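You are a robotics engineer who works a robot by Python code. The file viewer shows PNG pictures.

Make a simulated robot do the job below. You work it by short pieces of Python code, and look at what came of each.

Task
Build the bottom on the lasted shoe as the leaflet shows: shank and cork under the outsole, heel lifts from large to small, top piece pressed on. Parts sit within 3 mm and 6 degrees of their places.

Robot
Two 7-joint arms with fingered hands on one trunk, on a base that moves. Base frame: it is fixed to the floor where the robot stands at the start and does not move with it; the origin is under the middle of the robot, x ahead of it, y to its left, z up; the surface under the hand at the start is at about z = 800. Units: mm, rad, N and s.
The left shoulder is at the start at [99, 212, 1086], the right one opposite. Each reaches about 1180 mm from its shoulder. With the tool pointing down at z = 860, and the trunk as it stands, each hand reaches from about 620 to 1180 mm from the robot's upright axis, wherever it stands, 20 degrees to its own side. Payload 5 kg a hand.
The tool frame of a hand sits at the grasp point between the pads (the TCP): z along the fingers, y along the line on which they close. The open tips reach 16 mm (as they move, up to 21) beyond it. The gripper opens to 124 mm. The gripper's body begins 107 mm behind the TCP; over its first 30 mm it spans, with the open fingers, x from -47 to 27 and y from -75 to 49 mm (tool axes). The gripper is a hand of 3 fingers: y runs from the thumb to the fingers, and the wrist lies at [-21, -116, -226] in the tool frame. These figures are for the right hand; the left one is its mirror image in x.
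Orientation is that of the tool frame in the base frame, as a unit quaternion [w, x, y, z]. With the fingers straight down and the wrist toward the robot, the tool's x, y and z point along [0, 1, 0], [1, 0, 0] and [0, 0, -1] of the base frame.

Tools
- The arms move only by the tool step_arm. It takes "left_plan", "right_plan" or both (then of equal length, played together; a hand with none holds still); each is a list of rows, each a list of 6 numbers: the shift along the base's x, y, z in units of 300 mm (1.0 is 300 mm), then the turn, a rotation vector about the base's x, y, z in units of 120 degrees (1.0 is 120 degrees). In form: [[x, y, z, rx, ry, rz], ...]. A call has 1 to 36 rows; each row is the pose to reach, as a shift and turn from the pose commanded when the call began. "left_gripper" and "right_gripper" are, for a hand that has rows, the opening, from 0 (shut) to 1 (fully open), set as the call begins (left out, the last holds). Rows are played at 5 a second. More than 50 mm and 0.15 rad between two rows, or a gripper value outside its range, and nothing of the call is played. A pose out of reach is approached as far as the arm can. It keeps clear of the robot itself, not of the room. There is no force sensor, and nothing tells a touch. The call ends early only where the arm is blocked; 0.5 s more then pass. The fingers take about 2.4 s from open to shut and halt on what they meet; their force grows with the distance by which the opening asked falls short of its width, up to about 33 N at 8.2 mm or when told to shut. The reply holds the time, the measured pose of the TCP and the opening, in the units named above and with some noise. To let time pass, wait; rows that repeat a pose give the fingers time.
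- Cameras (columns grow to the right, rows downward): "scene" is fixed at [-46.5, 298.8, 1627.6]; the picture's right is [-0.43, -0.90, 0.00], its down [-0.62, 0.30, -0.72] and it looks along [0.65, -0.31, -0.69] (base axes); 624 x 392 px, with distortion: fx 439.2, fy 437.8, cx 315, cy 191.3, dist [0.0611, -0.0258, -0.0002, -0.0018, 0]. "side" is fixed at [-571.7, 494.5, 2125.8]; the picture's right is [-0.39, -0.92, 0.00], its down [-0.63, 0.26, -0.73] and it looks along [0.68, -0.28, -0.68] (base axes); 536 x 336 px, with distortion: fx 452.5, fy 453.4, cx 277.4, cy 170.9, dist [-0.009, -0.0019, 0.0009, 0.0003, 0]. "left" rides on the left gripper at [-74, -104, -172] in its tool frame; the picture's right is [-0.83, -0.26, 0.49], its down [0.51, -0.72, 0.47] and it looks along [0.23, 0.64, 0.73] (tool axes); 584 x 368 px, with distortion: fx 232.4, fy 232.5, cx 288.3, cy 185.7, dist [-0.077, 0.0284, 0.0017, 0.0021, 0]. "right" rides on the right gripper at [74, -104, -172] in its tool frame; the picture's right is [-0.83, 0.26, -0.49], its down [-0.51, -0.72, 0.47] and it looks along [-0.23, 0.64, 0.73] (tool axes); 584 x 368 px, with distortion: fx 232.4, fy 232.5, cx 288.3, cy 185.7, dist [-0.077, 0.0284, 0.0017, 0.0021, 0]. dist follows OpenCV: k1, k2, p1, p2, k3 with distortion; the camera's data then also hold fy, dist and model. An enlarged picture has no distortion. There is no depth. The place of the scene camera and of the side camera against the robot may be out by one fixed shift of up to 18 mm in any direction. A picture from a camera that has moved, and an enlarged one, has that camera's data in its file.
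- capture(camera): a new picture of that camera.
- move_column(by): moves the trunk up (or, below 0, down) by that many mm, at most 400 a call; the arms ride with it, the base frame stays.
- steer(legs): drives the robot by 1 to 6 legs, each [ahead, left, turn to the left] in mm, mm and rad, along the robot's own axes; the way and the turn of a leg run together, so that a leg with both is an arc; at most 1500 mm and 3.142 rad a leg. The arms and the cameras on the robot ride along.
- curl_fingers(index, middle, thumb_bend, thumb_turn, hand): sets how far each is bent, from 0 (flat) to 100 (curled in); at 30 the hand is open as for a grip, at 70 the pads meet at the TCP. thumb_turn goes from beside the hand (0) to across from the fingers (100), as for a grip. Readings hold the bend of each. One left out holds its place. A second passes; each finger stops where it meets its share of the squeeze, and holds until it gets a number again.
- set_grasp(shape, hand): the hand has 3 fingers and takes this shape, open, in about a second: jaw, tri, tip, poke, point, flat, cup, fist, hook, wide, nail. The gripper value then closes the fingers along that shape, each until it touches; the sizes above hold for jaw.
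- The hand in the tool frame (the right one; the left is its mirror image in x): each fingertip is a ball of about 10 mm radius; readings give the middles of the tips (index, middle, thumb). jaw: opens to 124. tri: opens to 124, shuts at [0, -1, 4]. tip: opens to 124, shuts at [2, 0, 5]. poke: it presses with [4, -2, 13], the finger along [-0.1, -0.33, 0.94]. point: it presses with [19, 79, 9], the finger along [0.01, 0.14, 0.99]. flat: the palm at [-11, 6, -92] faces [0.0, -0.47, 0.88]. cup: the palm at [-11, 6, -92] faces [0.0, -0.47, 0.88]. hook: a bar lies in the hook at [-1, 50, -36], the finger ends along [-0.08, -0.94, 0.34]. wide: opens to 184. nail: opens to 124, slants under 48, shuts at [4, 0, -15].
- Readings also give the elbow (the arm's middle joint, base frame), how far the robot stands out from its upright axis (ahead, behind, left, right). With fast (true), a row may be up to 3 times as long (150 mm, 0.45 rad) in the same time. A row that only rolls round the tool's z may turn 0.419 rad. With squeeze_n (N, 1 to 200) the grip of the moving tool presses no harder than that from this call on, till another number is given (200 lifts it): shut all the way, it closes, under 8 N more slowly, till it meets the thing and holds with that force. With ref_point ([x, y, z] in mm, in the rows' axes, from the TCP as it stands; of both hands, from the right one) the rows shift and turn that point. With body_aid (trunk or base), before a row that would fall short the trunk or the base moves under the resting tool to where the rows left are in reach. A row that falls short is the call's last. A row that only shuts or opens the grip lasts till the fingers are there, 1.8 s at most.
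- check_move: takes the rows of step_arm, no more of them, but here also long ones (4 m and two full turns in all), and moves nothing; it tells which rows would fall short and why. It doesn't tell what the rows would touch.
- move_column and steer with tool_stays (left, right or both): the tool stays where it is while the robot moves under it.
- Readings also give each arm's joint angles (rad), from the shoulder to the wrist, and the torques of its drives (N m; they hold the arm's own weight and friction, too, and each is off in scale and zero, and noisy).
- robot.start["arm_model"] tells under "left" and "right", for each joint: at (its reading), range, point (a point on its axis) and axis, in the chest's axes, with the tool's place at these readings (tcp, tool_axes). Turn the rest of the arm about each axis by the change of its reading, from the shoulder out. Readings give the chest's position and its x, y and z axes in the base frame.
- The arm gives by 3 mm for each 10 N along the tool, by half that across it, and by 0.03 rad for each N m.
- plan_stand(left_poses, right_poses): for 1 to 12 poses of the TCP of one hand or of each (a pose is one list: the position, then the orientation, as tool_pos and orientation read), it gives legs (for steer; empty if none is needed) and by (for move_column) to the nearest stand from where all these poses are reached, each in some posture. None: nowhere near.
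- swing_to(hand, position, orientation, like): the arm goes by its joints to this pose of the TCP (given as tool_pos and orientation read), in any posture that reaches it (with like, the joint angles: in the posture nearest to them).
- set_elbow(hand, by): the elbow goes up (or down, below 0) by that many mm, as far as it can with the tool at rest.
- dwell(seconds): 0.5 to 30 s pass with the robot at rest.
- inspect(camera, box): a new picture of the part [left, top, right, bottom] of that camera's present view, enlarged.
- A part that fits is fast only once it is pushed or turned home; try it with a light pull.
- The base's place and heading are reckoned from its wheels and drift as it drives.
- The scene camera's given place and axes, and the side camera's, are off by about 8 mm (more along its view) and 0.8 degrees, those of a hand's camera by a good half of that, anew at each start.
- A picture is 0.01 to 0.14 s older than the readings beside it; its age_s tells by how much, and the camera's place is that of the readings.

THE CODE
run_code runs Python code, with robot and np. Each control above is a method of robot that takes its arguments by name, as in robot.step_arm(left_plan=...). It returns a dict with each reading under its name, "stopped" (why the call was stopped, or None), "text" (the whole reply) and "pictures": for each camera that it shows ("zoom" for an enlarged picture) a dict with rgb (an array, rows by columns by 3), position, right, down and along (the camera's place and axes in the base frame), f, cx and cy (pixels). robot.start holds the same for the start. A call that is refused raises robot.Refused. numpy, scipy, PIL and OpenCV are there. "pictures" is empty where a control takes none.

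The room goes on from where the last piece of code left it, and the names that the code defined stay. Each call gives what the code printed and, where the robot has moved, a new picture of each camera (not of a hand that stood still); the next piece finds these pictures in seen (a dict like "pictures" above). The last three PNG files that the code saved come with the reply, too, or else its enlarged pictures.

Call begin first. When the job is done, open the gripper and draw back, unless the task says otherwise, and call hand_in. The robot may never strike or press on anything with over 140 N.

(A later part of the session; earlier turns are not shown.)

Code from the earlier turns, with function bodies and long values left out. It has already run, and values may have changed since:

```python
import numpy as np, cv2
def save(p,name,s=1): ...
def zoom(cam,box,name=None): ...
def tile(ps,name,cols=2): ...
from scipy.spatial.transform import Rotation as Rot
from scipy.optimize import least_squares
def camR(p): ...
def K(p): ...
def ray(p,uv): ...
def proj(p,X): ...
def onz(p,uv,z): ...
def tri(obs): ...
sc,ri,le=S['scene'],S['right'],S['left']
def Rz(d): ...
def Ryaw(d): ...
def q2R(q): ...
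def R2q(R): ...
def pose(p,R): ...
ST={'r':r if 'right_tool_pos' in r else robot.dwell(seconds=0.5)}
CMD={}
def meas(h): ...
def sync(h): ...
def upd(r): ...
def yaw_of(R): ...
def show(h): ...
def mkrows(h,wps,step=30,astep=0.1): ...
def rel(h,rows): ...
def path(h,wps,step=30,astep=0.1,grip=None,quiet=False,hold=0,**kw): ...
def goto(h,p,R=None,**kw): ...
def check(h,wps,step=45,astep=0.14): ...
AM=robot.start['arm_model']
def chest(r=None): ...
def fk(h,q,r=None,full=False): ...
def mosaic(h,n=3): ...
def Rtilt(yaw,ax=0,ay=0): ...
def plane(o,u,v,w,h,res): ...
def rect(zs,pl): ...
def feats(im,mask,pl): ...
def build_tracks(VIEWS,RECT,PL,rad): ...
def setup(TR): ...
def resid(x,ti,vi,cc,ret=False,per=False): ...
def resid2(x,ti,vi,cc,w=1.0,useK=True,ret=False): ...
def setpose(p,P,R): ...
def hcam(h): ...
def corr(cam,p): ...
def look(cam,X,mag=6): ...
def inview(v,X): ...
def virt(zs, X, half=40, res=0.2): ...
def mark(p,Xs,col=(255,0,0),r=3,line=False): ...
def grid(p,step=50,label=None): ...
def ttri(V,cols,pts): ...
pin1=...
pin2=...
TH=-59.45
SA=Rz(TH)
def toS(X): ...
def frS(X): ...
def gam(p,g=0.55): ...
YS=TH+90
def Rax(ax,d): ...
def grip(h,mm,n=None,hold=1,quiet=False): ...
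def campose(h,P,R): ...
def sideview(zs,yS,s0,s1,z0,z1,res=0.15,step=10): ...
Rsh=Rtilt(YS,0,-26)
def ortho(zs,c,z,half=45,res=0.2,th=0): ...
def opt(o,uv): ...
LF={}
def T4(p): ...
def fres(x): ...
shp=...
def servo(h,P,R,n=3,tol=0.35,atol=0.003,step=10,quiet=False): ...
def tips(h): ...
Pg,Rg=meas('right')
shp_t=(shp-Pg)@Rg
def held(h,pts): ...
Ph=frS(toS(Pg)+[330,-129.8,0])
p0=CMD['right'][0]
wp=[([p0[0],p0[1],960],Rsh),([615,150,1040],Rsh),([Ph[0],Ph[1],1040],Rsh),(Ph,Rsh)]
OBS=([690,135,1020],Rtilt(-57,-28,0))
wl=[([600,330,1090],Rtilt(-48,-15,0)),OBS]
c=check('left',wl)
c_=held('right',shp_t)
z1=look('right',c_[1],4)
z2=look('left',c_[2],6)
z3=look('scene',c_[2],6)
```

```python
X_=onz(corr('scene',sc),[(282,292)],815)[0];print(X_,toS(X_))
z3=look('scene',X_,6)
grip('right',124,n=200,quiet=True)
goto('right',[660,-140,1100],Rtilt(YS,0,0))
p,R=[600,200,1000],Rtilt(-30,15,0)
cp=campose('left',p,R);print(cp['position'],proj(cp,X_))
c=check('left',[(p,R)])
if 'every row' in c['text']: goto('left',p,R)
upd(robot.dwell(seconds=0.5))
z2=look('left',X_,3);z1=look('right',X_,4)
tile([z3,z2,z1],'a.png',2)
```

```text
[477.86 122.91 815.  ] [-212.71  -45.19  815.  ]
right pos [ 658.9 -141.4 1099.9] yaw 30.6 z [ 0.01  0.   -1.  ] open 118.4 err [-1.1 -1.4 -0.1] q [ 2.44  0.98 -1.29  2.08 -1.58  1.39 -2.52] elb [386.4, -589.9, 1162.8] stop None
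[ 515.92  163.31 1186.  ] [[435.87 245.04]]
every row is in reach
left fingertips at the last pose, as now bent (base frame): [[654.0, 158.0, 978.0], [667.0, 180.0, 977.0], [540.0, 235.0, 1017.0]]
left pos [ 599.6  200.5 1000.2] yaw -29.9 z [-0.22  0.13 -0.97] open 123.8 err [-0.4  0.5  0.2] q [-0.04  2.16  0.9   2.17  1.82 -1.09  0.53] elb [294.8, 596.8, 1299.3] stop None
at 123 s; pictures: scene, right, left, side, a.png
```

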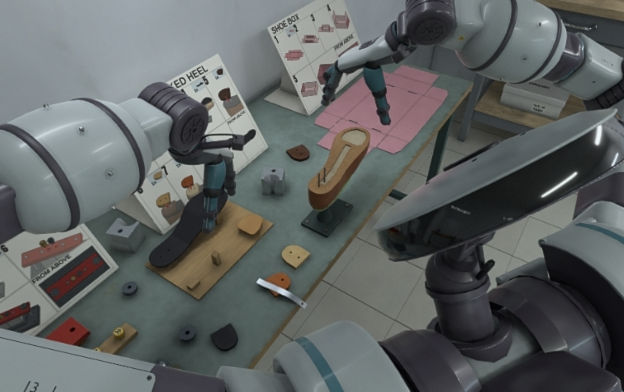

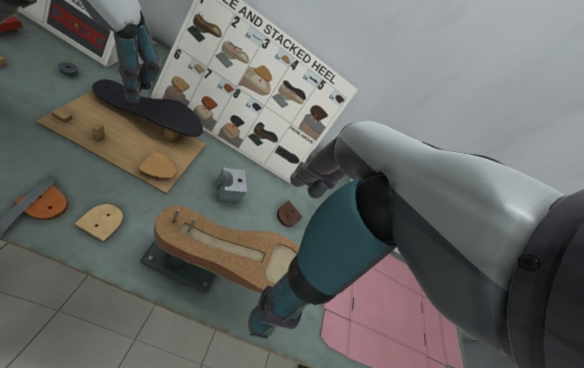

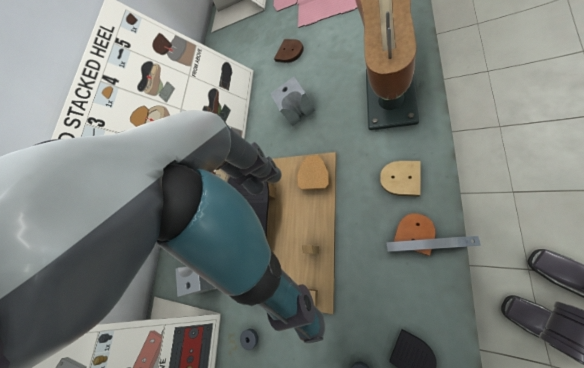

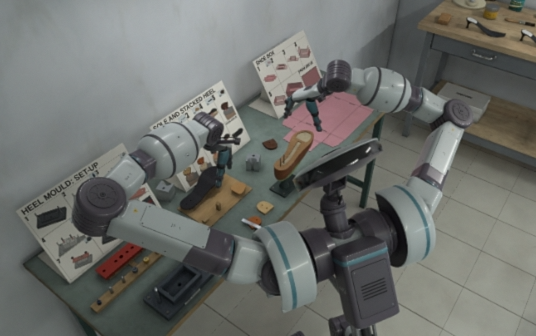

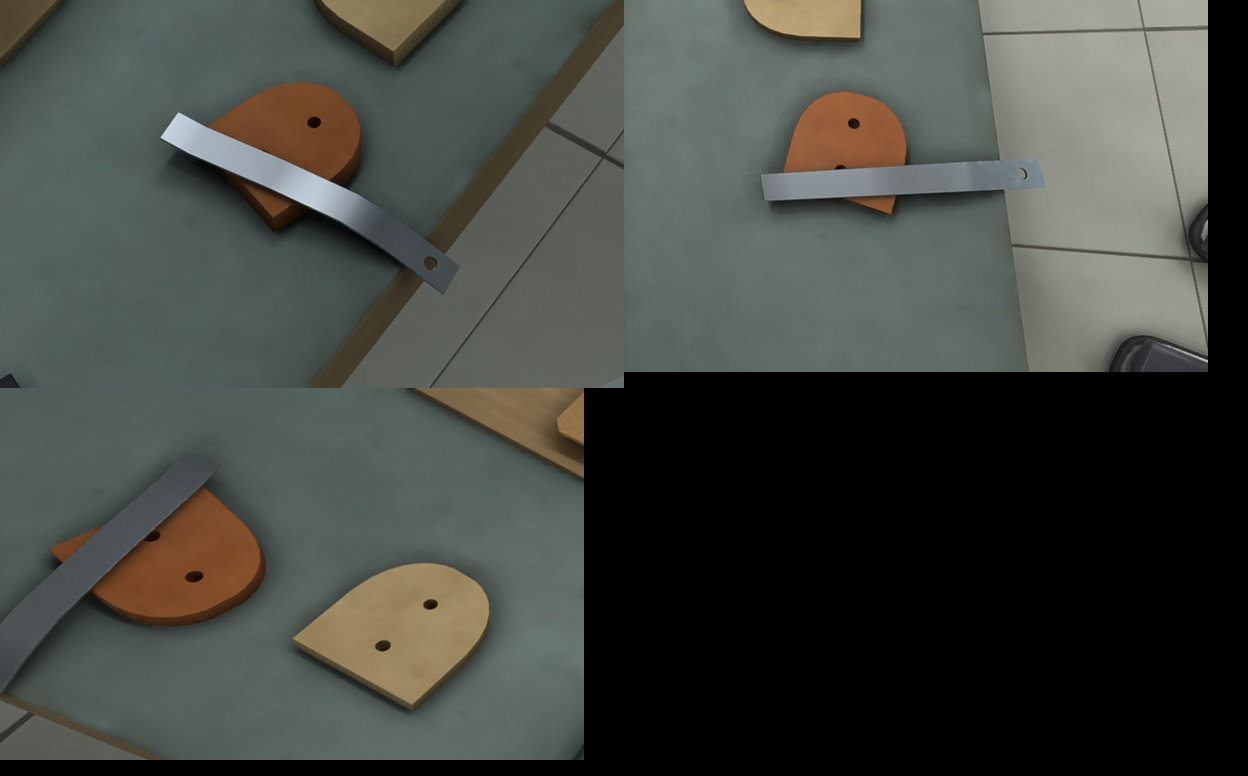

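```python
Xs=frS([-212,-45,812])
zl=[look('left',Xs+d,6) for d in ([0,0,0],SA[:,1]*45,-SA[:,1]*45)]
zs_=[look('scene',Xs,6)]
zr=[look('right',Xs+d,6) for d in ([0,0,0],SA[:,1]*45,-SA[:,1]*45)]
zsd=[look('side',Xs,6)]
V=[virt(z,Xs,(80,60),0.18) for z in (zl,zs_,zr)]
tile([grid(p,50) for p in V],'a.png',2)
```

```text
at 123 s; pictures: a.png
```

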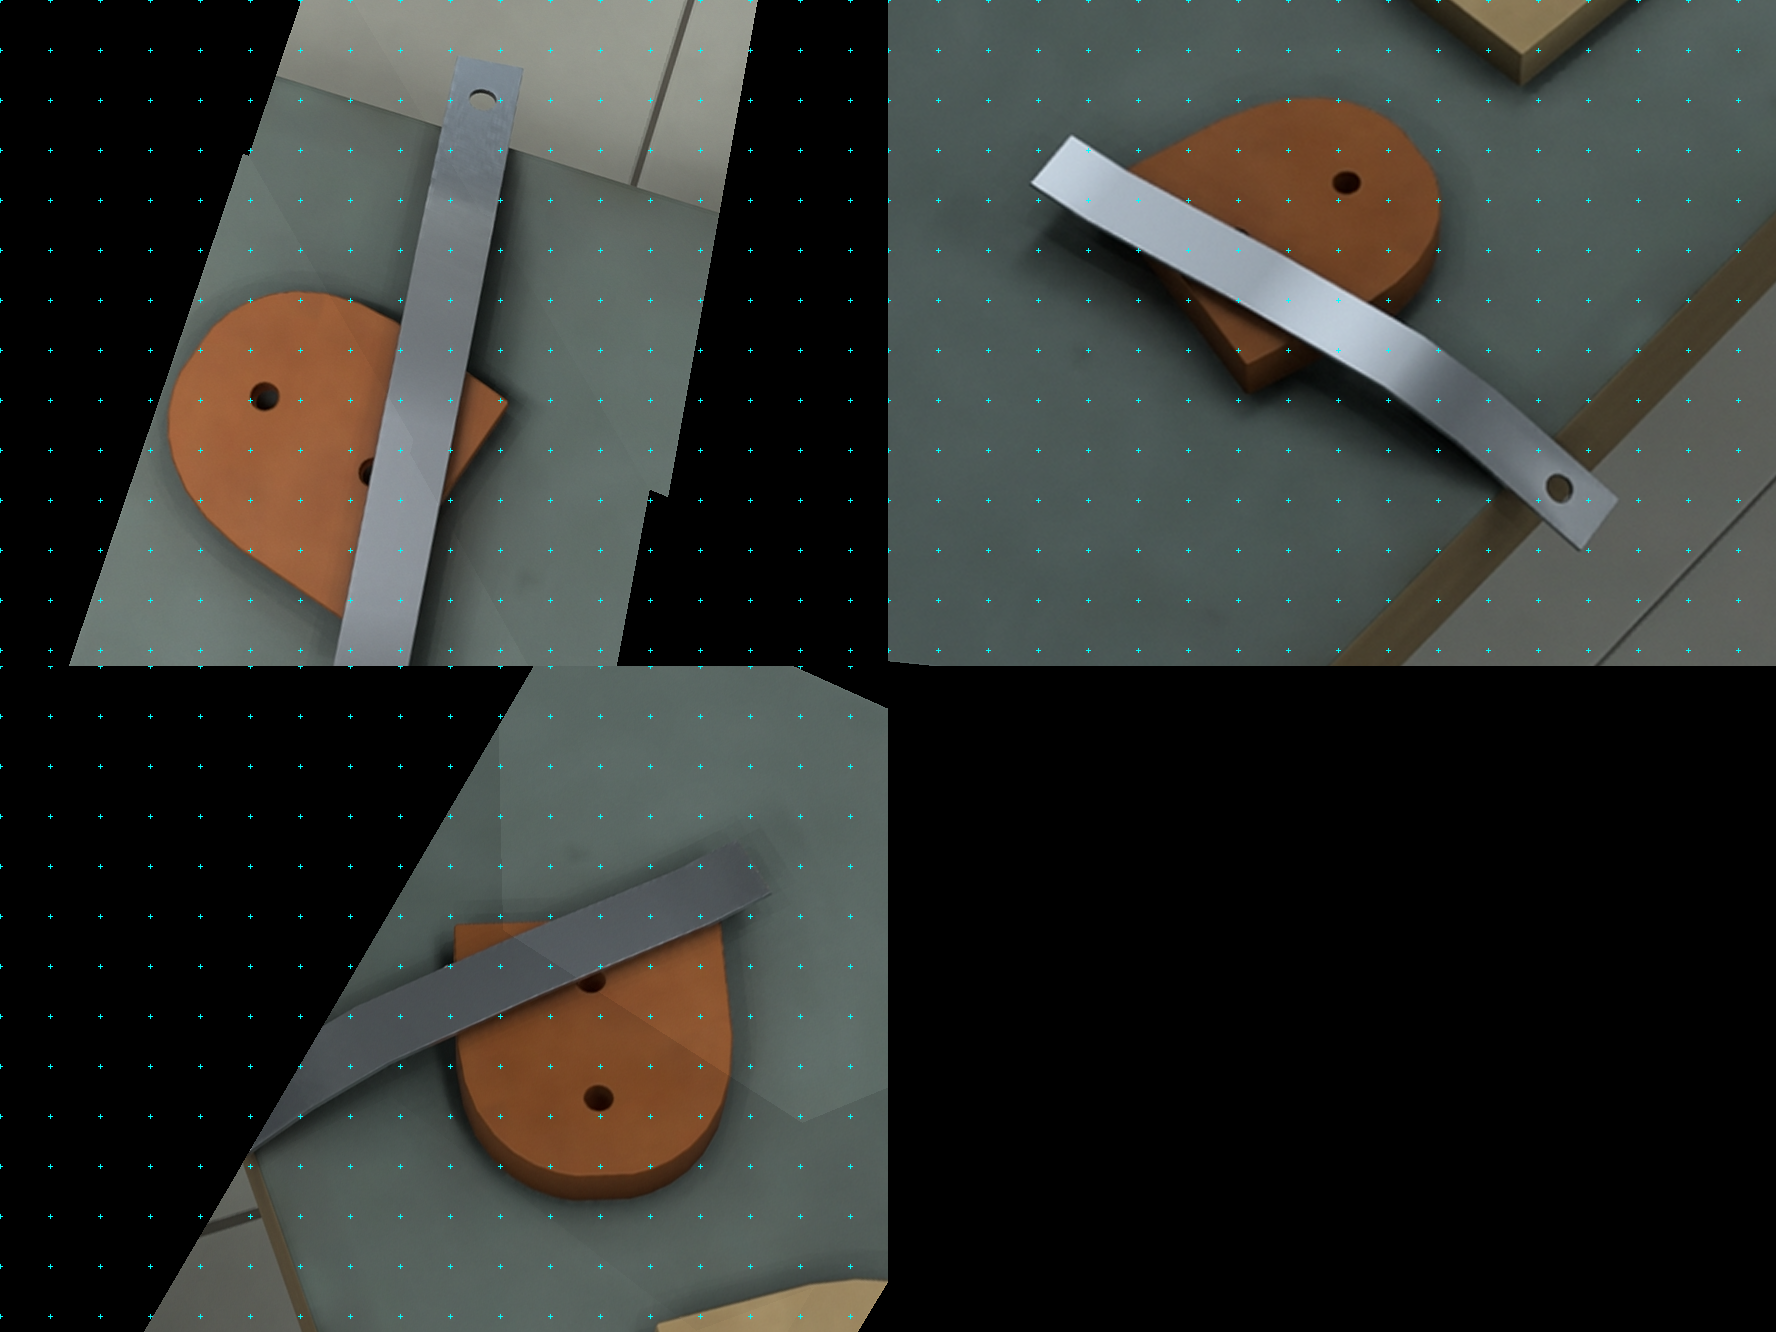

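```python
prof=np.array([(-10,0),(19,0),(27,1.2),(36,3.3),(46,7.8),(56,12.6),(66,17.5),(76,23),(86,28.3),(96,33),(105.8,36.6)])
def shank_outline(dz=0): 
    return np.array([(s_,-6.5,z_+dz) for s_,z_ in prof]+[(s_,6.5,z_+dz) for s_,z_ in prof[::-1]]+[(prof[0][0],-6.5,dz)])
def tview(V,cols,x_,y_):
    h,w=V[0]['rgb'].shape[:2];return V[int(y_//h)*cols+int(x_//w)],np.array([x_%w,y_%h])
def dpoly(uv,poly):
    a,b=poly[:-1],poly[1:];d=b-a;t=np.clip(((uv-a)*d).sum(1)/np.maximum((d*d).sum(1),1e-9),0,1);q=a+t[:,None]*d;k=np.linalg.norm(q-uv,axis=1).argmin()
    nn=np.array([-d[k,1],d[k,0]]);return (uv-q[k])@nn/np.linalg.norm(nn)
def fitpose(V,cols,P0,Rr,pts,edges=[],prior=(1e-3,1e-3)):
    def f(x):
        P=P0+x[:3];R=Rot.from_rotvec(x[3:]/100).as_matrix()@Rr;r=[]
        for m,(a,b) in pts:
            p,uv=tview(V,cols,a,b);r+=list(proj(p,P+R@np.array(m,float))[0]-uv)
        for poly,(a,b) in edges:
            p,uv=tview(V,cols,a,b);r.append(dpoly(uv,proj(p,P+poly@R.T)))
        return np.r_[r,x[:3]*prior[0],x[3:]*prior[1]]
    s=least_squares(f,np.zeros(6));print('fit res',np.round(s.fun[:-6],1))
    return P0+s.x[:3],Rot.from_rotvec(s.x[3:]/100).as_matrix()@Rr
print('orange h1',ttri(V,2,[(264,396),(1346,182),(598,1098)]),LF['orange']['h1'])
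print('orange cl',ttri(V,2,[(508,402),(1247,363),(454,925)]),LF['orange']['cl'])
# upside down: local x ~ +y_S, local z ~ down, local y ~ +x_S
Rr=SA@np.array([[0,1,0],[1,0,0],[0,0,-1.]]).T@Rot.from_euler('y',26,degrees=True).as_matrix()
Eo=np.array([(s_,6.5,z_) for s_,z_ in prof]);Em=Eo*[1,-1,1]
Pk,Rk=fitpose(V,2,frS([-212,-95,800]),Rr,[((-10,6.5,0),(457,57)),((-10,-6.5,0),(523,68)),((0,0,0),(482,98)),((105.8,6.5,36.6),(1072,135)),((105.8,-6.5,36.6),(1031,182)),((-10,6.5,0),(1618,498)),((-10,-6.5,0),(1582,549)),((0,0,0),(1559,488)),((105.8,6.5,36.6),(771,892))],
  [(Eo,(343,615)),(Em,(409,660)),(Eo,(401,324)),(Em,(466,372)),(Eo,(457,1031)),(Em,(552,919))])
ol=Pk+shank_outline()@Rk.T
print(toS(Pk+np.array([(s_,0,z_) for s_,z_ in prof])@Rk.T));print(SA.T@Rk)
tile([mark(p,ol,line=True) for p in V],'a.png',2)
```

```text
orange h1 (array([509.57, 108.99, 810.99]), [0.6, 0.2, 0.7]) [514.57 111.16 811.22]
orange cl (array([477.6 , 138.86, 811.04]), [0.6, 0.3, 0.7]) [487.92 145.71 810.47]
fit res [-0.4 -3.7 -0.  -1.8  0.3 -0.4 -1.8 -1.8 -1.7  0.5  1.3  1.  -1.2  2.4 -0.   0.7  3.6 -2.1  0.1  1.  -0.1 -0.5 -1.5 -2.2]
[[-203.27 -100.79  794.25]
 [-206.72  -75.37  807.76]
 [-207.71  -67.79  810.43]
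 [-208.85  -58.92  812.77]
 [-210.17  -48.06  813.45]
 [-211.51  -37.06  813.87]
 [-212.84  -26.01  814.2 ]
 [-214.2   -14.68  813.99]
 [-215.55   -3.44  813.97]
 [-216.88    7.52  814.47]
 [-218.16   17.79  815.86]]
[[-0.12  0.99 -0.03]
 [ 0.88  0.12  0.47]
 [ 0.47  0.03 -0.88]]
at 123 s; pictures: a.png
```

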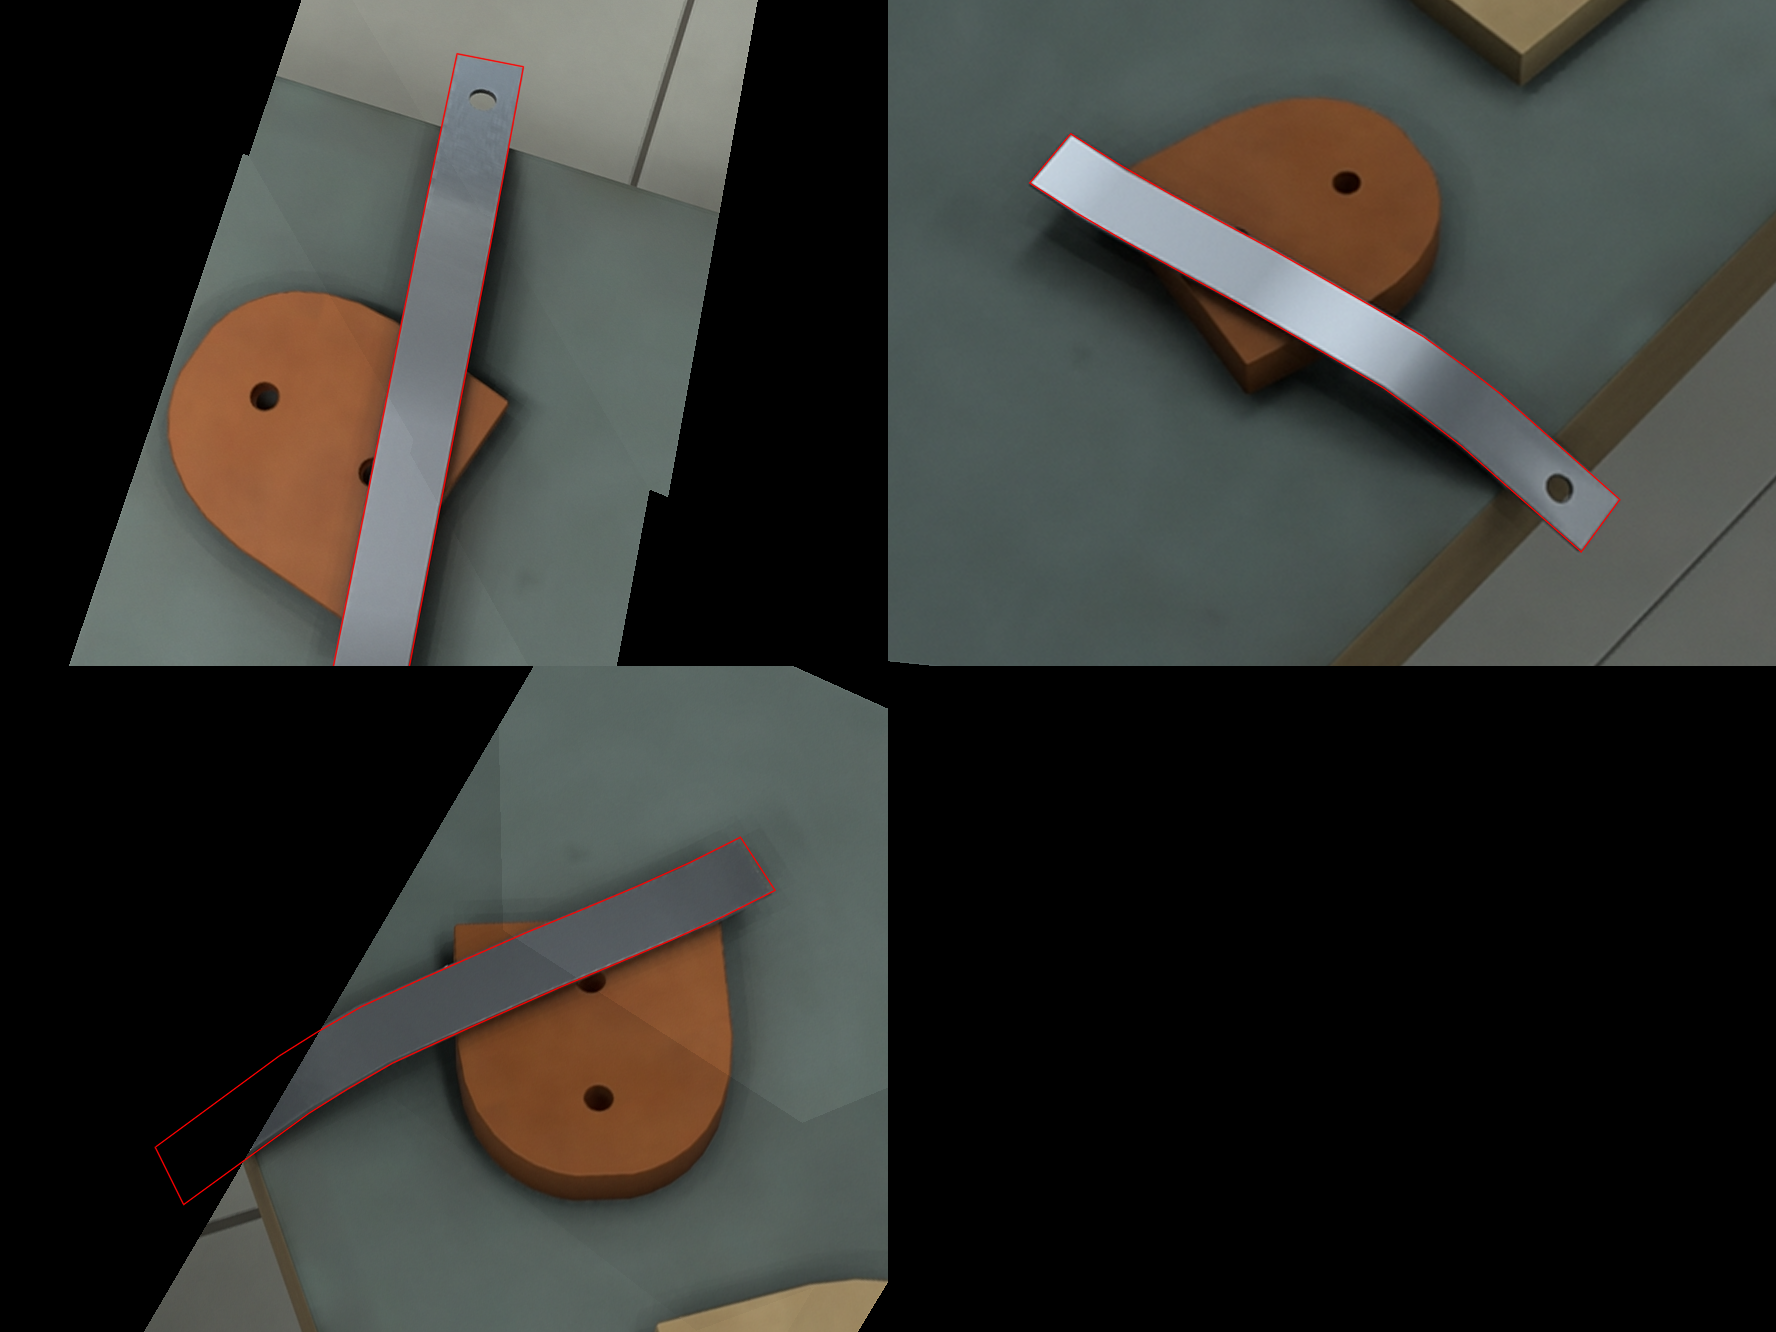

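```python
c=check('left',[OBS])
if 'every row' in c['text']: goto('left',*OBS)
upd(robot.set_grasp(shape='nail',hand='right'));grip('right',23,n=200)
Pc,_=hcam('left');Pt=frS([-20,-20,Pc[2]-5]);d=Pt-Pc;yw=np.degrees(np.arctan2(d[1],d[0]))+90
print(Pc,Pt,yw,proj(corr('left',le),Pt))
c=check('right',[(Pt,Ryaw(yw))])
if 'every row' in c['text']: goto('right',Pt,Ryaw(yw))
ims=[]
for o_ in (23,13,6,0):
    grip('right',o_,quiet=True); upd(robot.dwell(seconds=0.5)); print(o_,ST['r']['right_opening'],ST['r']['right_fingertips'])
    P,R=meas('right'); z=look('left',P+[0,0,12],5)
    vv=virt([z],P+[0,0,12],(36,20),0.08)
    ims.append(grid(mark(vv,tips('right')[[0,2]],r=2),125,f'nail {o_}'))
tile(ims,'a.png',2)
```

```text
every row is in reach
left fingertips at the last pose, as now bent (base frame): [[718.0, 76.0, 1050.0], [740.0, 88.0, 1050.0], [656.0, 187.0, 985.0]]
left pos [ 690.9  134.8 1021.5] yaw -57.2 z [ 0.25 -0.4  -0.88] open 123.8 err [ 0.9 -0.2  1.5] q [-0.4   1.96  1.12  2.12  2.04 -0.4  -0.29] elb [286.7, 642.8, 1182.5] stop None
opening 22.3 tips [[4.8, 18.6, -14.5], [-13.1, -4.9, -57.6], [2.6, -22.1, -17.1]] bend [72.0, 93.0, 50.0, 100.0] None
[ 537.9   235.57 1119.25] [ 597.51  -30.24 1114.25] 12.639973000845828 [[371.44  26.45]]
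every row is in reach
right fingertips at the last pose, as now bent (base frame): [[614.0, -22.0, 1129.0], [595.0, -45.0, 1171.0], [575.0, -33.0, 1131.0]]
right pos [ 597.9  -29.7 1115.1] yaw 12.8 z [ 0. -0. -1.] open 22.6 err [0.39 0.54 0.85] q [ 2.57  0.73 -1.33  2.2  -1.69  1.6  -1.88] elb [450.7, -503.8, 1231.3] stop None
23 22.6 [[5.0, 22.4, -14.3], [-12.9, -4.1, -55.3], [3.5, -21.5, -16.2]]
13 12.8 [[5.5, 17.4, -14.7], [-13.6, -3.8, -56.5], [3.5, -16.8, -16.4]]
6 6.7 [[6.0, 13.2, -14.1], [-13.6, -3.8, -56.5], [2.7, -13.7, -17.1]]
0 0.0 [[7.1, 5.7, -15.4], [-12.6, -4.1, -66.5], [1.6, -6.9, -17.7]]
at 137 s; pictures: scene, right, left, side, a.png
```

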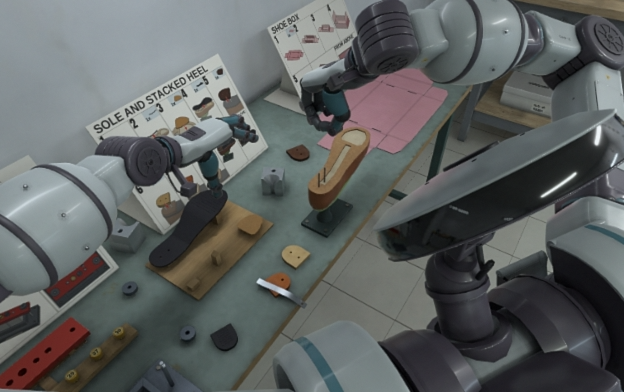

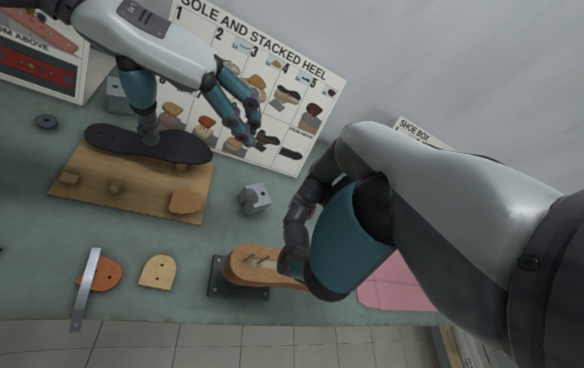

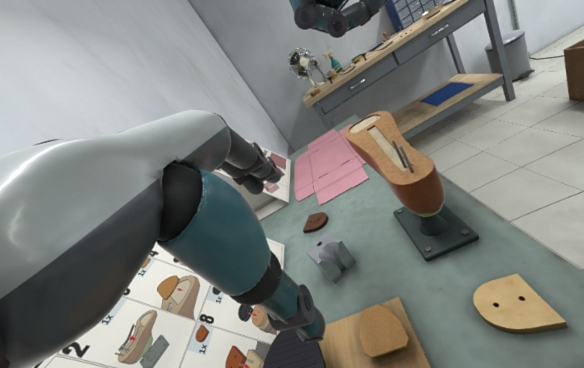

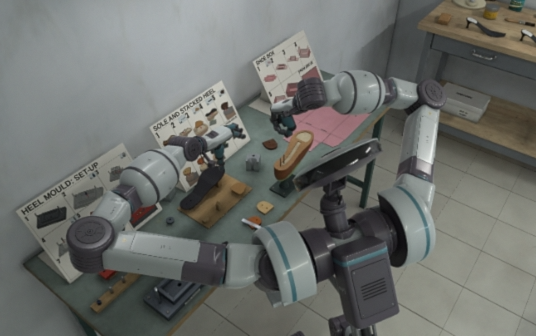

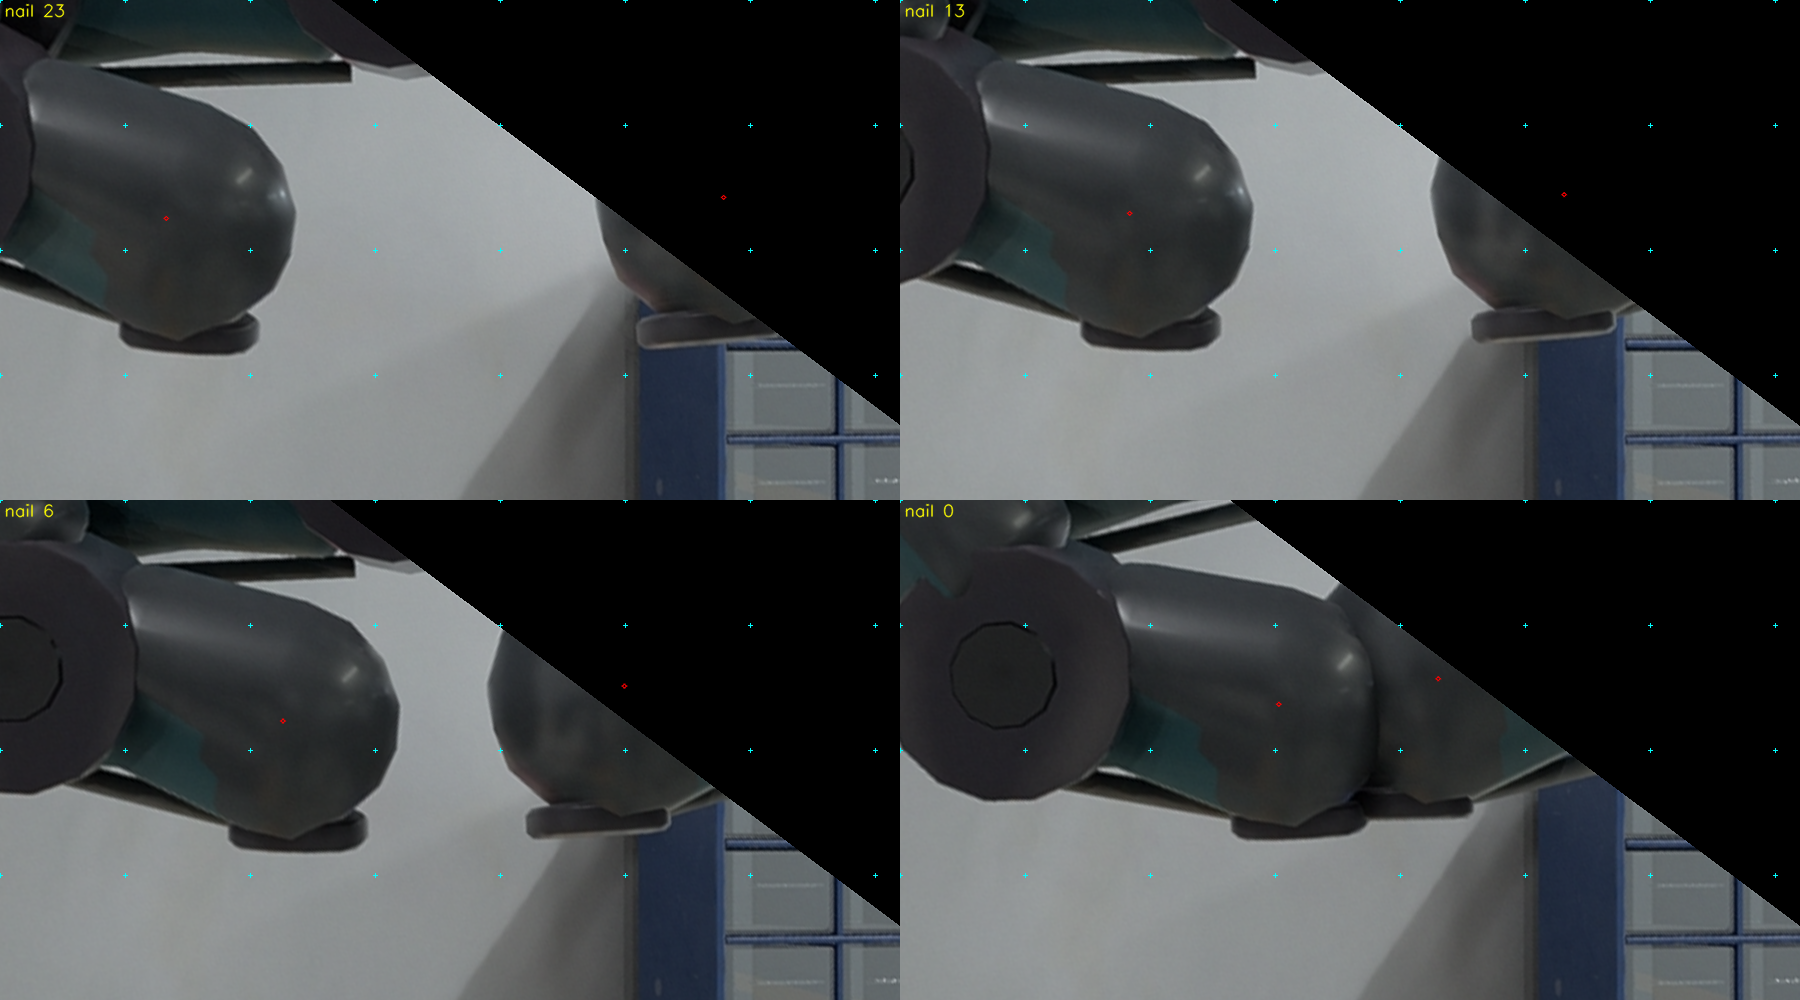

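```python
LIM={h:np.array(AM[h]['range']) for h in AM}
AX={h:np.array(AM[h]['axis'])/np.linalg.norm(AM[h]['axis'],axis=1,keepdims=True) for h in AM};PT={h:np.array(AM[h]['point']) for h in AM}
def rodr(a,t):
    Kx=np.array([[0,-a[2],a[1]],[a[2],0,-a[0]],[-a[1],a[0],0]]);return np.eye(3)+np.sin(t)*Kx+(1-np.cos(t))*Kx@Kx
def fkj(h,q,dz=0,base=None):
    c,C=chest();c=c+[0,0,dz]
    if base is not None: B=Rz(base[2]);c=B@c+[base[0],base[1],0];C=B@C
    R=C.copy();t=c.copy();ps=[];ax=[]
    for i in range(7):
        p=PT[h][i];a=AX[h][i];ps.append(R@p+t);ax.append(R@a)
        Ri=rodr(a,q[i]-AM[h]['at'][i]);t=t+R@(p-Ri@p);R=R@Ri
    P=R@np.array(AM[h]['tcp'])+t;Rt=R@np.array(AM[h]['tool_axes']).T;ps=np.array(ps);ax=np.array(ax)
    return P,Rt,np.r_[np.cross(ax,P-ps).T/300,ax.T],ps
def ik(h,P,R,q0,dz=0,it=60,base=None,ns=0.05):
    q=np.array(q0,float);lo,hi=LIM[h].T;mid=(lo+hi)/2;rg=(hi-lo)/2
    for k in range(it):
        p,Rt,J,ps=fkj(h,q,dz,base);e=np.r_[(P-p)/300,Rot.from_matrix(R@Rt.T).as_rotvec()]
        Jp=J.T@np.linalg.inv(J@J.T+1e-3*np.eye(6));dq=Jp@e
        u_=(q-mid)/rg
        if k<it-8: dq+=(np.eye(7)-np.linalg.pinv(J)@J)@(-ns*8*u_**7)
        m=np.abs(dq).max()
        if m>0.3: dq*=0.3/m
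        q=np.clip(q+dq,lo,hi)
    p,Rt,J,ps=fkj(h,q,dz,base);err=np.linalg.norm(np.r_[(P-p)/300,Rot.from_matrix(R@Rt.T).as_rotvec()])
    return q,err,float(np.minimum(q-lo,hi-q).min()),ps
rng=np.random.default_rng(0)
def ikall(h,P,R,dz=0,n=16,base=None,pr=True):
    out=[]
    for i in range(n):
        lo,hi=LIM[h].T;q,e,m,ps=ik(h,np.array(P,float),R,lo+(hi-lo)*rng.uniform(0.15,0.85,7),dz,80,base)
        if e<0.005 and not any(np.abs(q-o_[0]).max()<0.6 for o_ in out): out.append((q,m,ps))
    out.sort(key=lambda a:-a[1])
    if pr:
        for q,m,ps in out: print('   ',h,q,'margin %.2f'%m,'elb',np.round(ps[3]),'wr',np.round(ps[5]))
    return out
Pp=frS([-209,-60,806])
for dz in (0,150):
  for h,yw in (('left',-52.5),('left',127.5),('right',-52.5),('right',127.5)):
    print(dz,h,yw);ikall(h,Pp,Ryaw(yw),dz)
def RS(z,y):
    z=SA@np.array(z,float);z/=np.linalg.norm(z);y=SA@np.array(y,float);y-=z*(y@z);y/=np.linalg.norm(y);return np.c_[np.cross(y,z),y,z]
c34,s34=np.cos(np.radians(34)),np.sin(np.radians(34))
for dz in (0,150):
    print('final thumb up',dz);ikall('right',frS([122,0,997]),RS([-c34,0,-s34],[0,0,-1]),dz)
    print('final thumb down',dz);ikall('right',frS([122,0,997]),RS([-c34,0,-s34],[0,0,1]),dz)
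```

```text
0 left -52.5
0 left 127.5
    left [ 2.46  0.53 -1.97  2.23 -1.13  1.72  0.69] margin 0.29 elb [ 519.  424. 1182.] wr [ 521.    7. 1031.]
    left [ 2.41  0.54 -1.92  2.23  1.99 -1.77 -2.43] margin 0.24 elb [ 520.  431. 1160.] wr [ 520.    7. 1031.]
0 right -52.5
    right [ 2.57 -0.04 -1.94  2.17 -1.52  1.7  -0.1 ] margin 0.31 elb [ 549. -158. 1245.] wr [ 380.  191. 1031.]
0 right 127.5
    right [ 2.11  0.5  -1.6   2.1  -1.26  1.04  2.4 ] margin 0.41 elb [ 535. -409. 1046.] wr [ 554.   33. 1031.]
    right [ 1.9   0.48 -1.38  2.1   1.76 -1.23 -0.68] margin 0.41 elb [ 521. -403.  961.] wr [ 554.   33. 1031.]
150 left -52.5
    left [ 0.49  0.22 -0.09  2.46 -2.51  1.73  2.69] margin 0.05 elb [ 71. 314. 767.] wr [ 414.  217. 1031.]
    left [-0.67  2.23  0.61  2.47  0.28 -0.61  1.27] margin 0.05 elb [ 406.  578. 1289.] wr [ 413.  217. 1031.]
    left [ 1.72  1.15 -1.68  2.47 -2.49  0.84 -2.51] margin 0.05 elb [ 299.  634. 1127.] wr [ 414.  217. 1031.]
    left [ 0.84  0.95 -0.67  2.47  0.77 -1.17  0.18] margin 0.05 elb [187. 589. 952.] wr [ 413.  217. 1031.]
    left [ 1.44  1.14 -1.36  2.47  0.7  -0.91  0.5 ] margin 0.05 elb [ 270.  633. 1082.] wr [ 413.  217. 1031.]
150 left 127.5
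    left [ 2.19  0.49 -2.05  2.13 -1.41  1.65  0.7 ] margin 0.36 elb [ 536.  410. 1214.] wr [ 521.    7. 1031.]
    left [ 2.17  0.5  -2.03  2.13  1.72 -1.68 -2.43] margin 0.33 elb [ 533.  415. 1205.] wr [ 520.    7. 1031.]
150 right -52.5
    right [ 2.3  -0.1  -2.12  2.07 -1.78  1.68 -0.02] margin 0.30 elb [ 572. -133. 1264.] wr [ 380.  191. 1031.]
150 right 127.5
    right [ 1.88  0.49 -1.68  2.01 -1.48  0.98  2.31] margin 0.51 elb [ 514. -404. 1091.] wr [ 554.   33. 1031.]
    right [ 1.61  0.48 -1.38  2.01  1.52 -1.24 -0.83] margin 0.51 elb [ 469. -400.  994.] wr [ 554.   33. 1031.]
final thumb up 0
    right [ 2.38  0.9  -1.53  1.75 -1.11  1.62 -1.21] margin 0.39 elb [ 419. -564. 1145.] wr [ 731. -258. 1219.]
    right [ 2.35  0.9  -1.49  1.75  2.01 -1.63  1.94] margin 0.37 elb [ 420. -564. 1137.] wr [ 731. -258. 1219.]
    right [-0.47  2.27  1.22  1.75  2.18 -1.45  1.83] margin 0.30 elb [ 403. -556. 1224.] wr [ 731. -258. 1219.]
    right [-0.38  2.3   1.08  1.75 -0.9   1.39 -1.36] margin 0.27 elb [ 397. -548. 1253.] wr [ 731. -258. 1219.]
final thumb down 0
    right [ 1.99  0.85 -1.37  1.41 -0.09  1.56  1.59] margin 0.45 elb [ 437. -546. 1022.] wr [ 833. -348. 1027.]
    right [-0.7   2.35  1.05  1.41  0.28  1.59  1.26] margin 0.22 elb [ 450. -531. 1154.] wr [ 833. -348. 1027.]
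    right [ 1.48  0.48 -0.33  1.41  2.43 -1.79 -1.01] margin 0.21 elb [ 445. -421.  827.] wr [ 833. -348. 1027.]
    right [-0.51  2.47  0.68  1.41 -2.65 -1.67 -2.07] margin 0.10 elb [ 463. -492. 1223.] wr [ 833. -348. 1027.]
    right [ 2.5   0.77 -2.2   1.41 -2.8  -1.61 -1.93] margin 0.06 elb [ 453. -523. 1173.] wr [ 833. -348. 1027.]
final thumb up 150
    right [ 2.15  0.92 -1.53  1.79 -1.29  1.47 -1.26] margin 0.54 elb [ 417. -571. 1220.] wr [ 731. -258. 1219.]
    right [ 2.12  0.92 -1.5   1.79  1.84 -1.48  1.89] margin 0.53 elb [ 416. -571. 1213.] wr [ 731. -258. 1219.]
    right [-0.61  2.28  1.08  1.79  2.07 -1.22  1.78] margin 0.29 elb [ 421. -555. 1329.] wr [ 731. -258. 1219.]
    right [-0.55  2.3   1.    1.79 -1.02  1.18 -1.39] margin 0.27 elb [ 422. -549. 1348.] wr [ 731. -258. 1219.]
final thumb down 150
    right [ 1.77  0.79 -1.31  1.3  -0.23  1.61  1.44] margin 0.39 elb [ 433. -526. 1093.] wr [ 833. -348. 1027.]
    right [-0.86  2.43  0.94  1.3   0.27  1.62  1.04] margin 0.14 elb [ 480. -503. 1246.] wr [ 833. -348. 1027.]
    right [ 2.32  0.69 -2.29  1.3  -2.82 -1.64 -2.15] margin 0.04 elb [ 486. -495. 1259.] wr [ 833. -348. 1027.]
at 137 s; pictures: none, as the robot has not moved
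```

```python
upd(robot.set_grasp(shape='tip',hand='right'));grip('right',30,n=200)
goto('right',[700,-200,1080],Ryaw(40))
goto('left',[620,220,1020],Rtilt(-52,0,0))
print(chest())
r=upd(robot.move_column(by=200));print(r['text'])
sync('left');sync('right')
```

```text
opening 29.1 tips [[2.1, 22.6, 5.0], [-13.0, -4.0, -56.7], [0.2, -24.8, 2.9]] bend [61.0, 93.0, 60.0, 100.0] None
right pos [ 698.9 -199.8 1080.8] yaw 40.1 z [ 0.01  0.   -1.  ] open 28.0 err [-1.1  0.2  0.8] q [ 2.4   1.05 -1.3   1.95 -1.47  1.3  -2.88] elb [363.2, -606.2, 1140.7] stop None
left pos [ 620.6  220.  1020.5] yaw -52.0 z [ 0.  0. -1.] open 123.8 err [0.6 0.  0.5] q [-0.08  1.97  0.98  2.14  1.96 -0.94 -0.04] elb [256.6, 643.5, 1224.9] stop None
(array([  84.3,    0.2, 1091.8]), array([[ 0.8 ,  0.  ,  0.59],
       [ 0.  ,  1.  , -0.  ],
       [-0.59,  0.  ,  0.8 ]]))
time_s: 147.3
left_tool_pos: [620.8, 219.8, 1219.5]
left_orientation: [-0.001, 0.945, 0.326, 0.0]
left_opening: 123.8
left_shape: jaw
left_bend: [30.0, 30.0, 30.0, 97.0]
left_fingertips: [[-8.7, 71.0, 3.3], [16.5, 71.4, 4.7], [-0.3, -72.1, 2.0]]
left_joint angles: [-0.152, 2.11, 0.738, 2.044, 2.114, -0.812, -0.175]
left_joint torques: [23.54, 17.64, 15.0, -9.41, 0.31, 1.34, 0.13]
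left_elbow: [229.0, 609.7, 1483.7]
right_tool_pos: [700.6, -201.3, 1277.7]
right_orientation: [0.0, 0.423, 0.906, 0.002]
right_opening: 28.0
right_shape: tip
right_bend: [59.0, 93.0, 60.0, 100.0]
right_fingertips: [[1.4, 25.1, 6.0], [-13.0, -4.0, -56.7], [-0.1, -26.2, 2.7]]
right_joint angles: [1.88, 0.909, -0.906, 1.852, -1.62, 1.51, -2.93]
right_joint torques: [33.81, 0.89, 15.19, -2.13, -0.61, -0.79, -0.79]
right_elbow: [381.0, -572.7, 1259.4]
trunk travel left (down, up): [-468.0, 95.0]
robot x, y, heading: [0.1, 0.1, 0.002]
stands out: [759.0, 260.0, 705.0, 667.0]
chest position: [45.3, 0.8, 1281.6]
chest axes: [[0.9131, 0.0, -0.4078], [0.0, 1.0, 0.0], [0.4078, 0.0, 0.9131]]
at 147 s; pictures: scene, right, left, side
```

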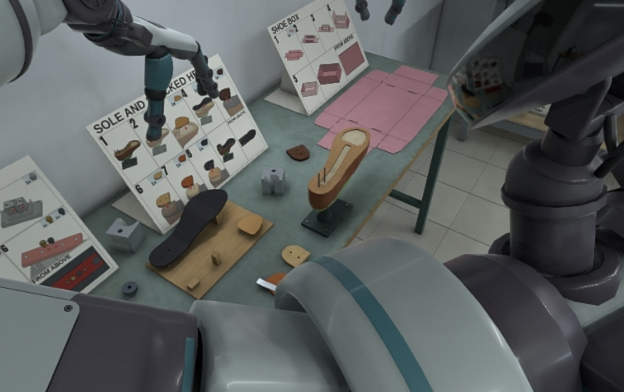

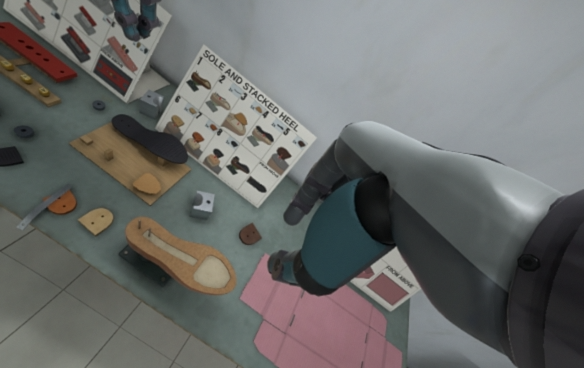

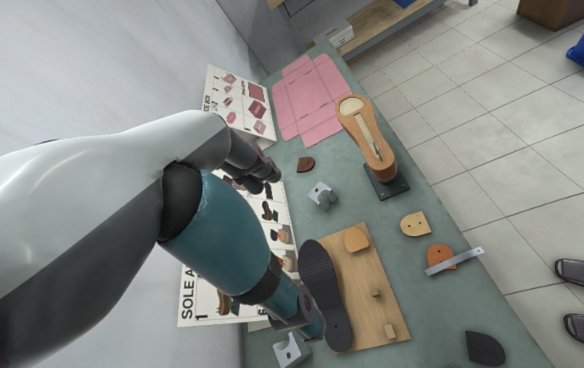

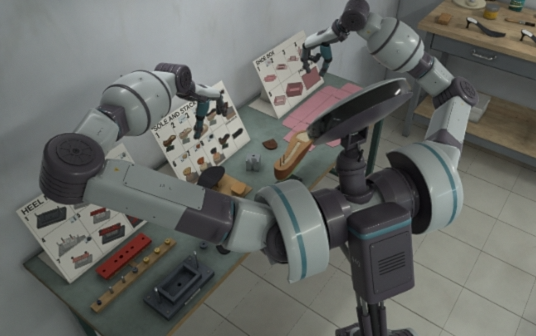

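```python
upd(robot.set_grasp(shape='nail',hand='left'));grip('left',24,n=200)
pin_loc=np.array([35,0,3.07])   # on the smooth face
Ptop=Pk+Rk@pin_loc
ud=Rk@np.array([np.cos(np.radians(19.5)),0,np.sin(np.radians(19.5))]);print('slope',np.degrees(np.arcsin(ud[2])))
wd=np.cross(ud,[0,0,1.]);wd/=np.linalg.norm(wd)
RA=np.c_[ud,wd,np.cross(ud,wd)];print(yaw_of(RA),RA[:,2])
PA=Ptop+1.2*RA[:,2]-RA@np.array([-4.3,0.3,-8]);print(toS(Ptop),toS(PA))
RH=Ryaw(TH-90)@Rot.from_euler('y',18,degrees=True).as_matrix();print(SA.T@RH)
PH=frS([-190,140,930])
wp=[([560,170,1000],RA),(PA+[0,0,70],RA)]
c=check('left',wp+[(PA,RA),(PA+[0,0,25],RA),(frS([-250,50,835]),Rz(-50)@RA),(PH,RH)])
```

```text
opening 25.4 tips [[-4.7, 22.0, -14.6], [12.7, -4.7, -57.0], [-2.5, -23.0, -15.5]] bend [72.0, 93.0, 50.0, 100.0] None
slope 8.290618916749422
-52.35446669226028 [ 0.11  0.09 -0.99]
[-208.72  -59.91  812.51] [-209.71  -54.41  804.02]
[[ 0.95  0.    0.31]
 [ 0.   -1.    0.  ]
 [ 0.31  0.   -0.95]]
every row is in reach
left fingertips at the last pose, as now bent (base frame): [[625.0, 195.0, 944.0], [649.0, 204.0, 989.0], [664.0, 216.0, 945.0]]
at 151 s; pictures: scene, left, side
```

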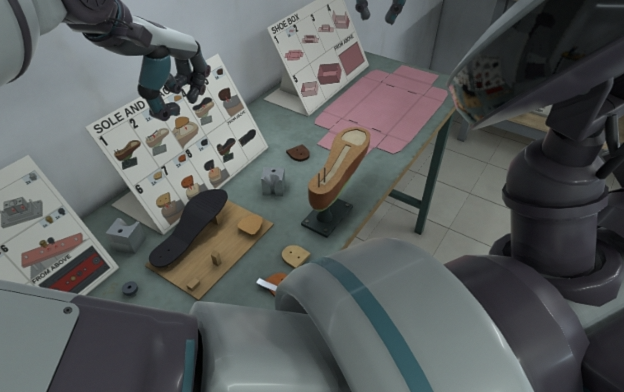

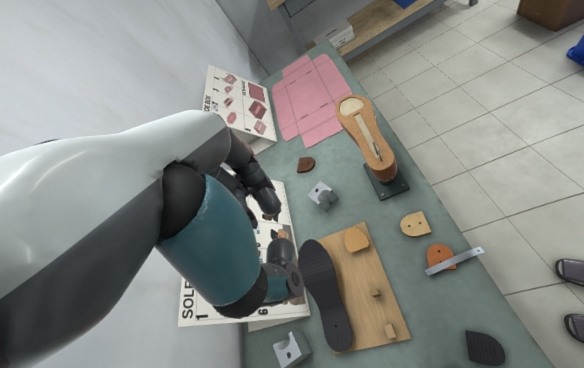

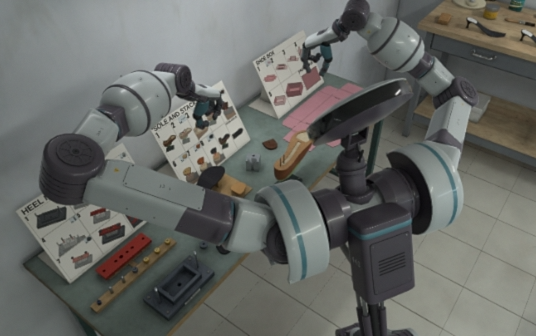

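```python
RB=RS([-0.951,0,-0.309],[0,0,-1])
Pw=frS([-30,140,975])
wr=[(frS([60,100,1130]),RB),(Pw,RB)]
c=check('left',wp)
if 'every row' in c['text']: path('left',wp)
c=check('right',wr)
if 'every row' in c['text']: path('right',wr)
servo('left',PA-30*RA[:,2],RA)
upd(robot.dwell(seconds=0.5))
ol=Pk+shank_outline()@Rk.T
z1=look('left',Ptop,3);z2=look('right',Ptop+[0,0,10],6)
tile([mark(mark(z,ol,line=True),tips('left')[[0,2]]) for z in (z1,z2)],'a.png',2)
```

```text
every row is in reach
left fingertips at the last pose, as now bent (base frame): [[479.0, 94.0, 889.0], [472.0, 122.0, 933.0], [453.0, 131.0, 890.0]]
left pos [472.5 115.  874.8] yaw -52.2 z [ 0.12  0.09 -0.99] open 25.3 err [ 1.05 -0.64  0.78] q [-0.93  2.2   0.75  2.47  0.39 -0.76  1.09] elb [363.7, 582.2, 1321.4] stop None
every row is in reach
right fingertips at the last pose, as now bent (base frame): [[731.0, 59.0, 951.0], [745.0, 8.0, 998.0], [723.0, 70.0, 1001.0]]
right pos [729.4  60.6 978.9] yaw -59.2 z [-0.49  0.82 -0.31] open 28.0 err [-0.82  0.9   3.9 ] q [ 1.56  0.46 -1.14  1.38 -1.4   1.54 -1.27] elb [471.7, -391.9, 1109.6] stop None
servo left err(S) [ 0.64  2.26 -0.31] rot(S) mrad [-0.92 -0.35 -1.5 ] open 25.3
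at 164 s; pictures: scene, right, left, side, a.png
```

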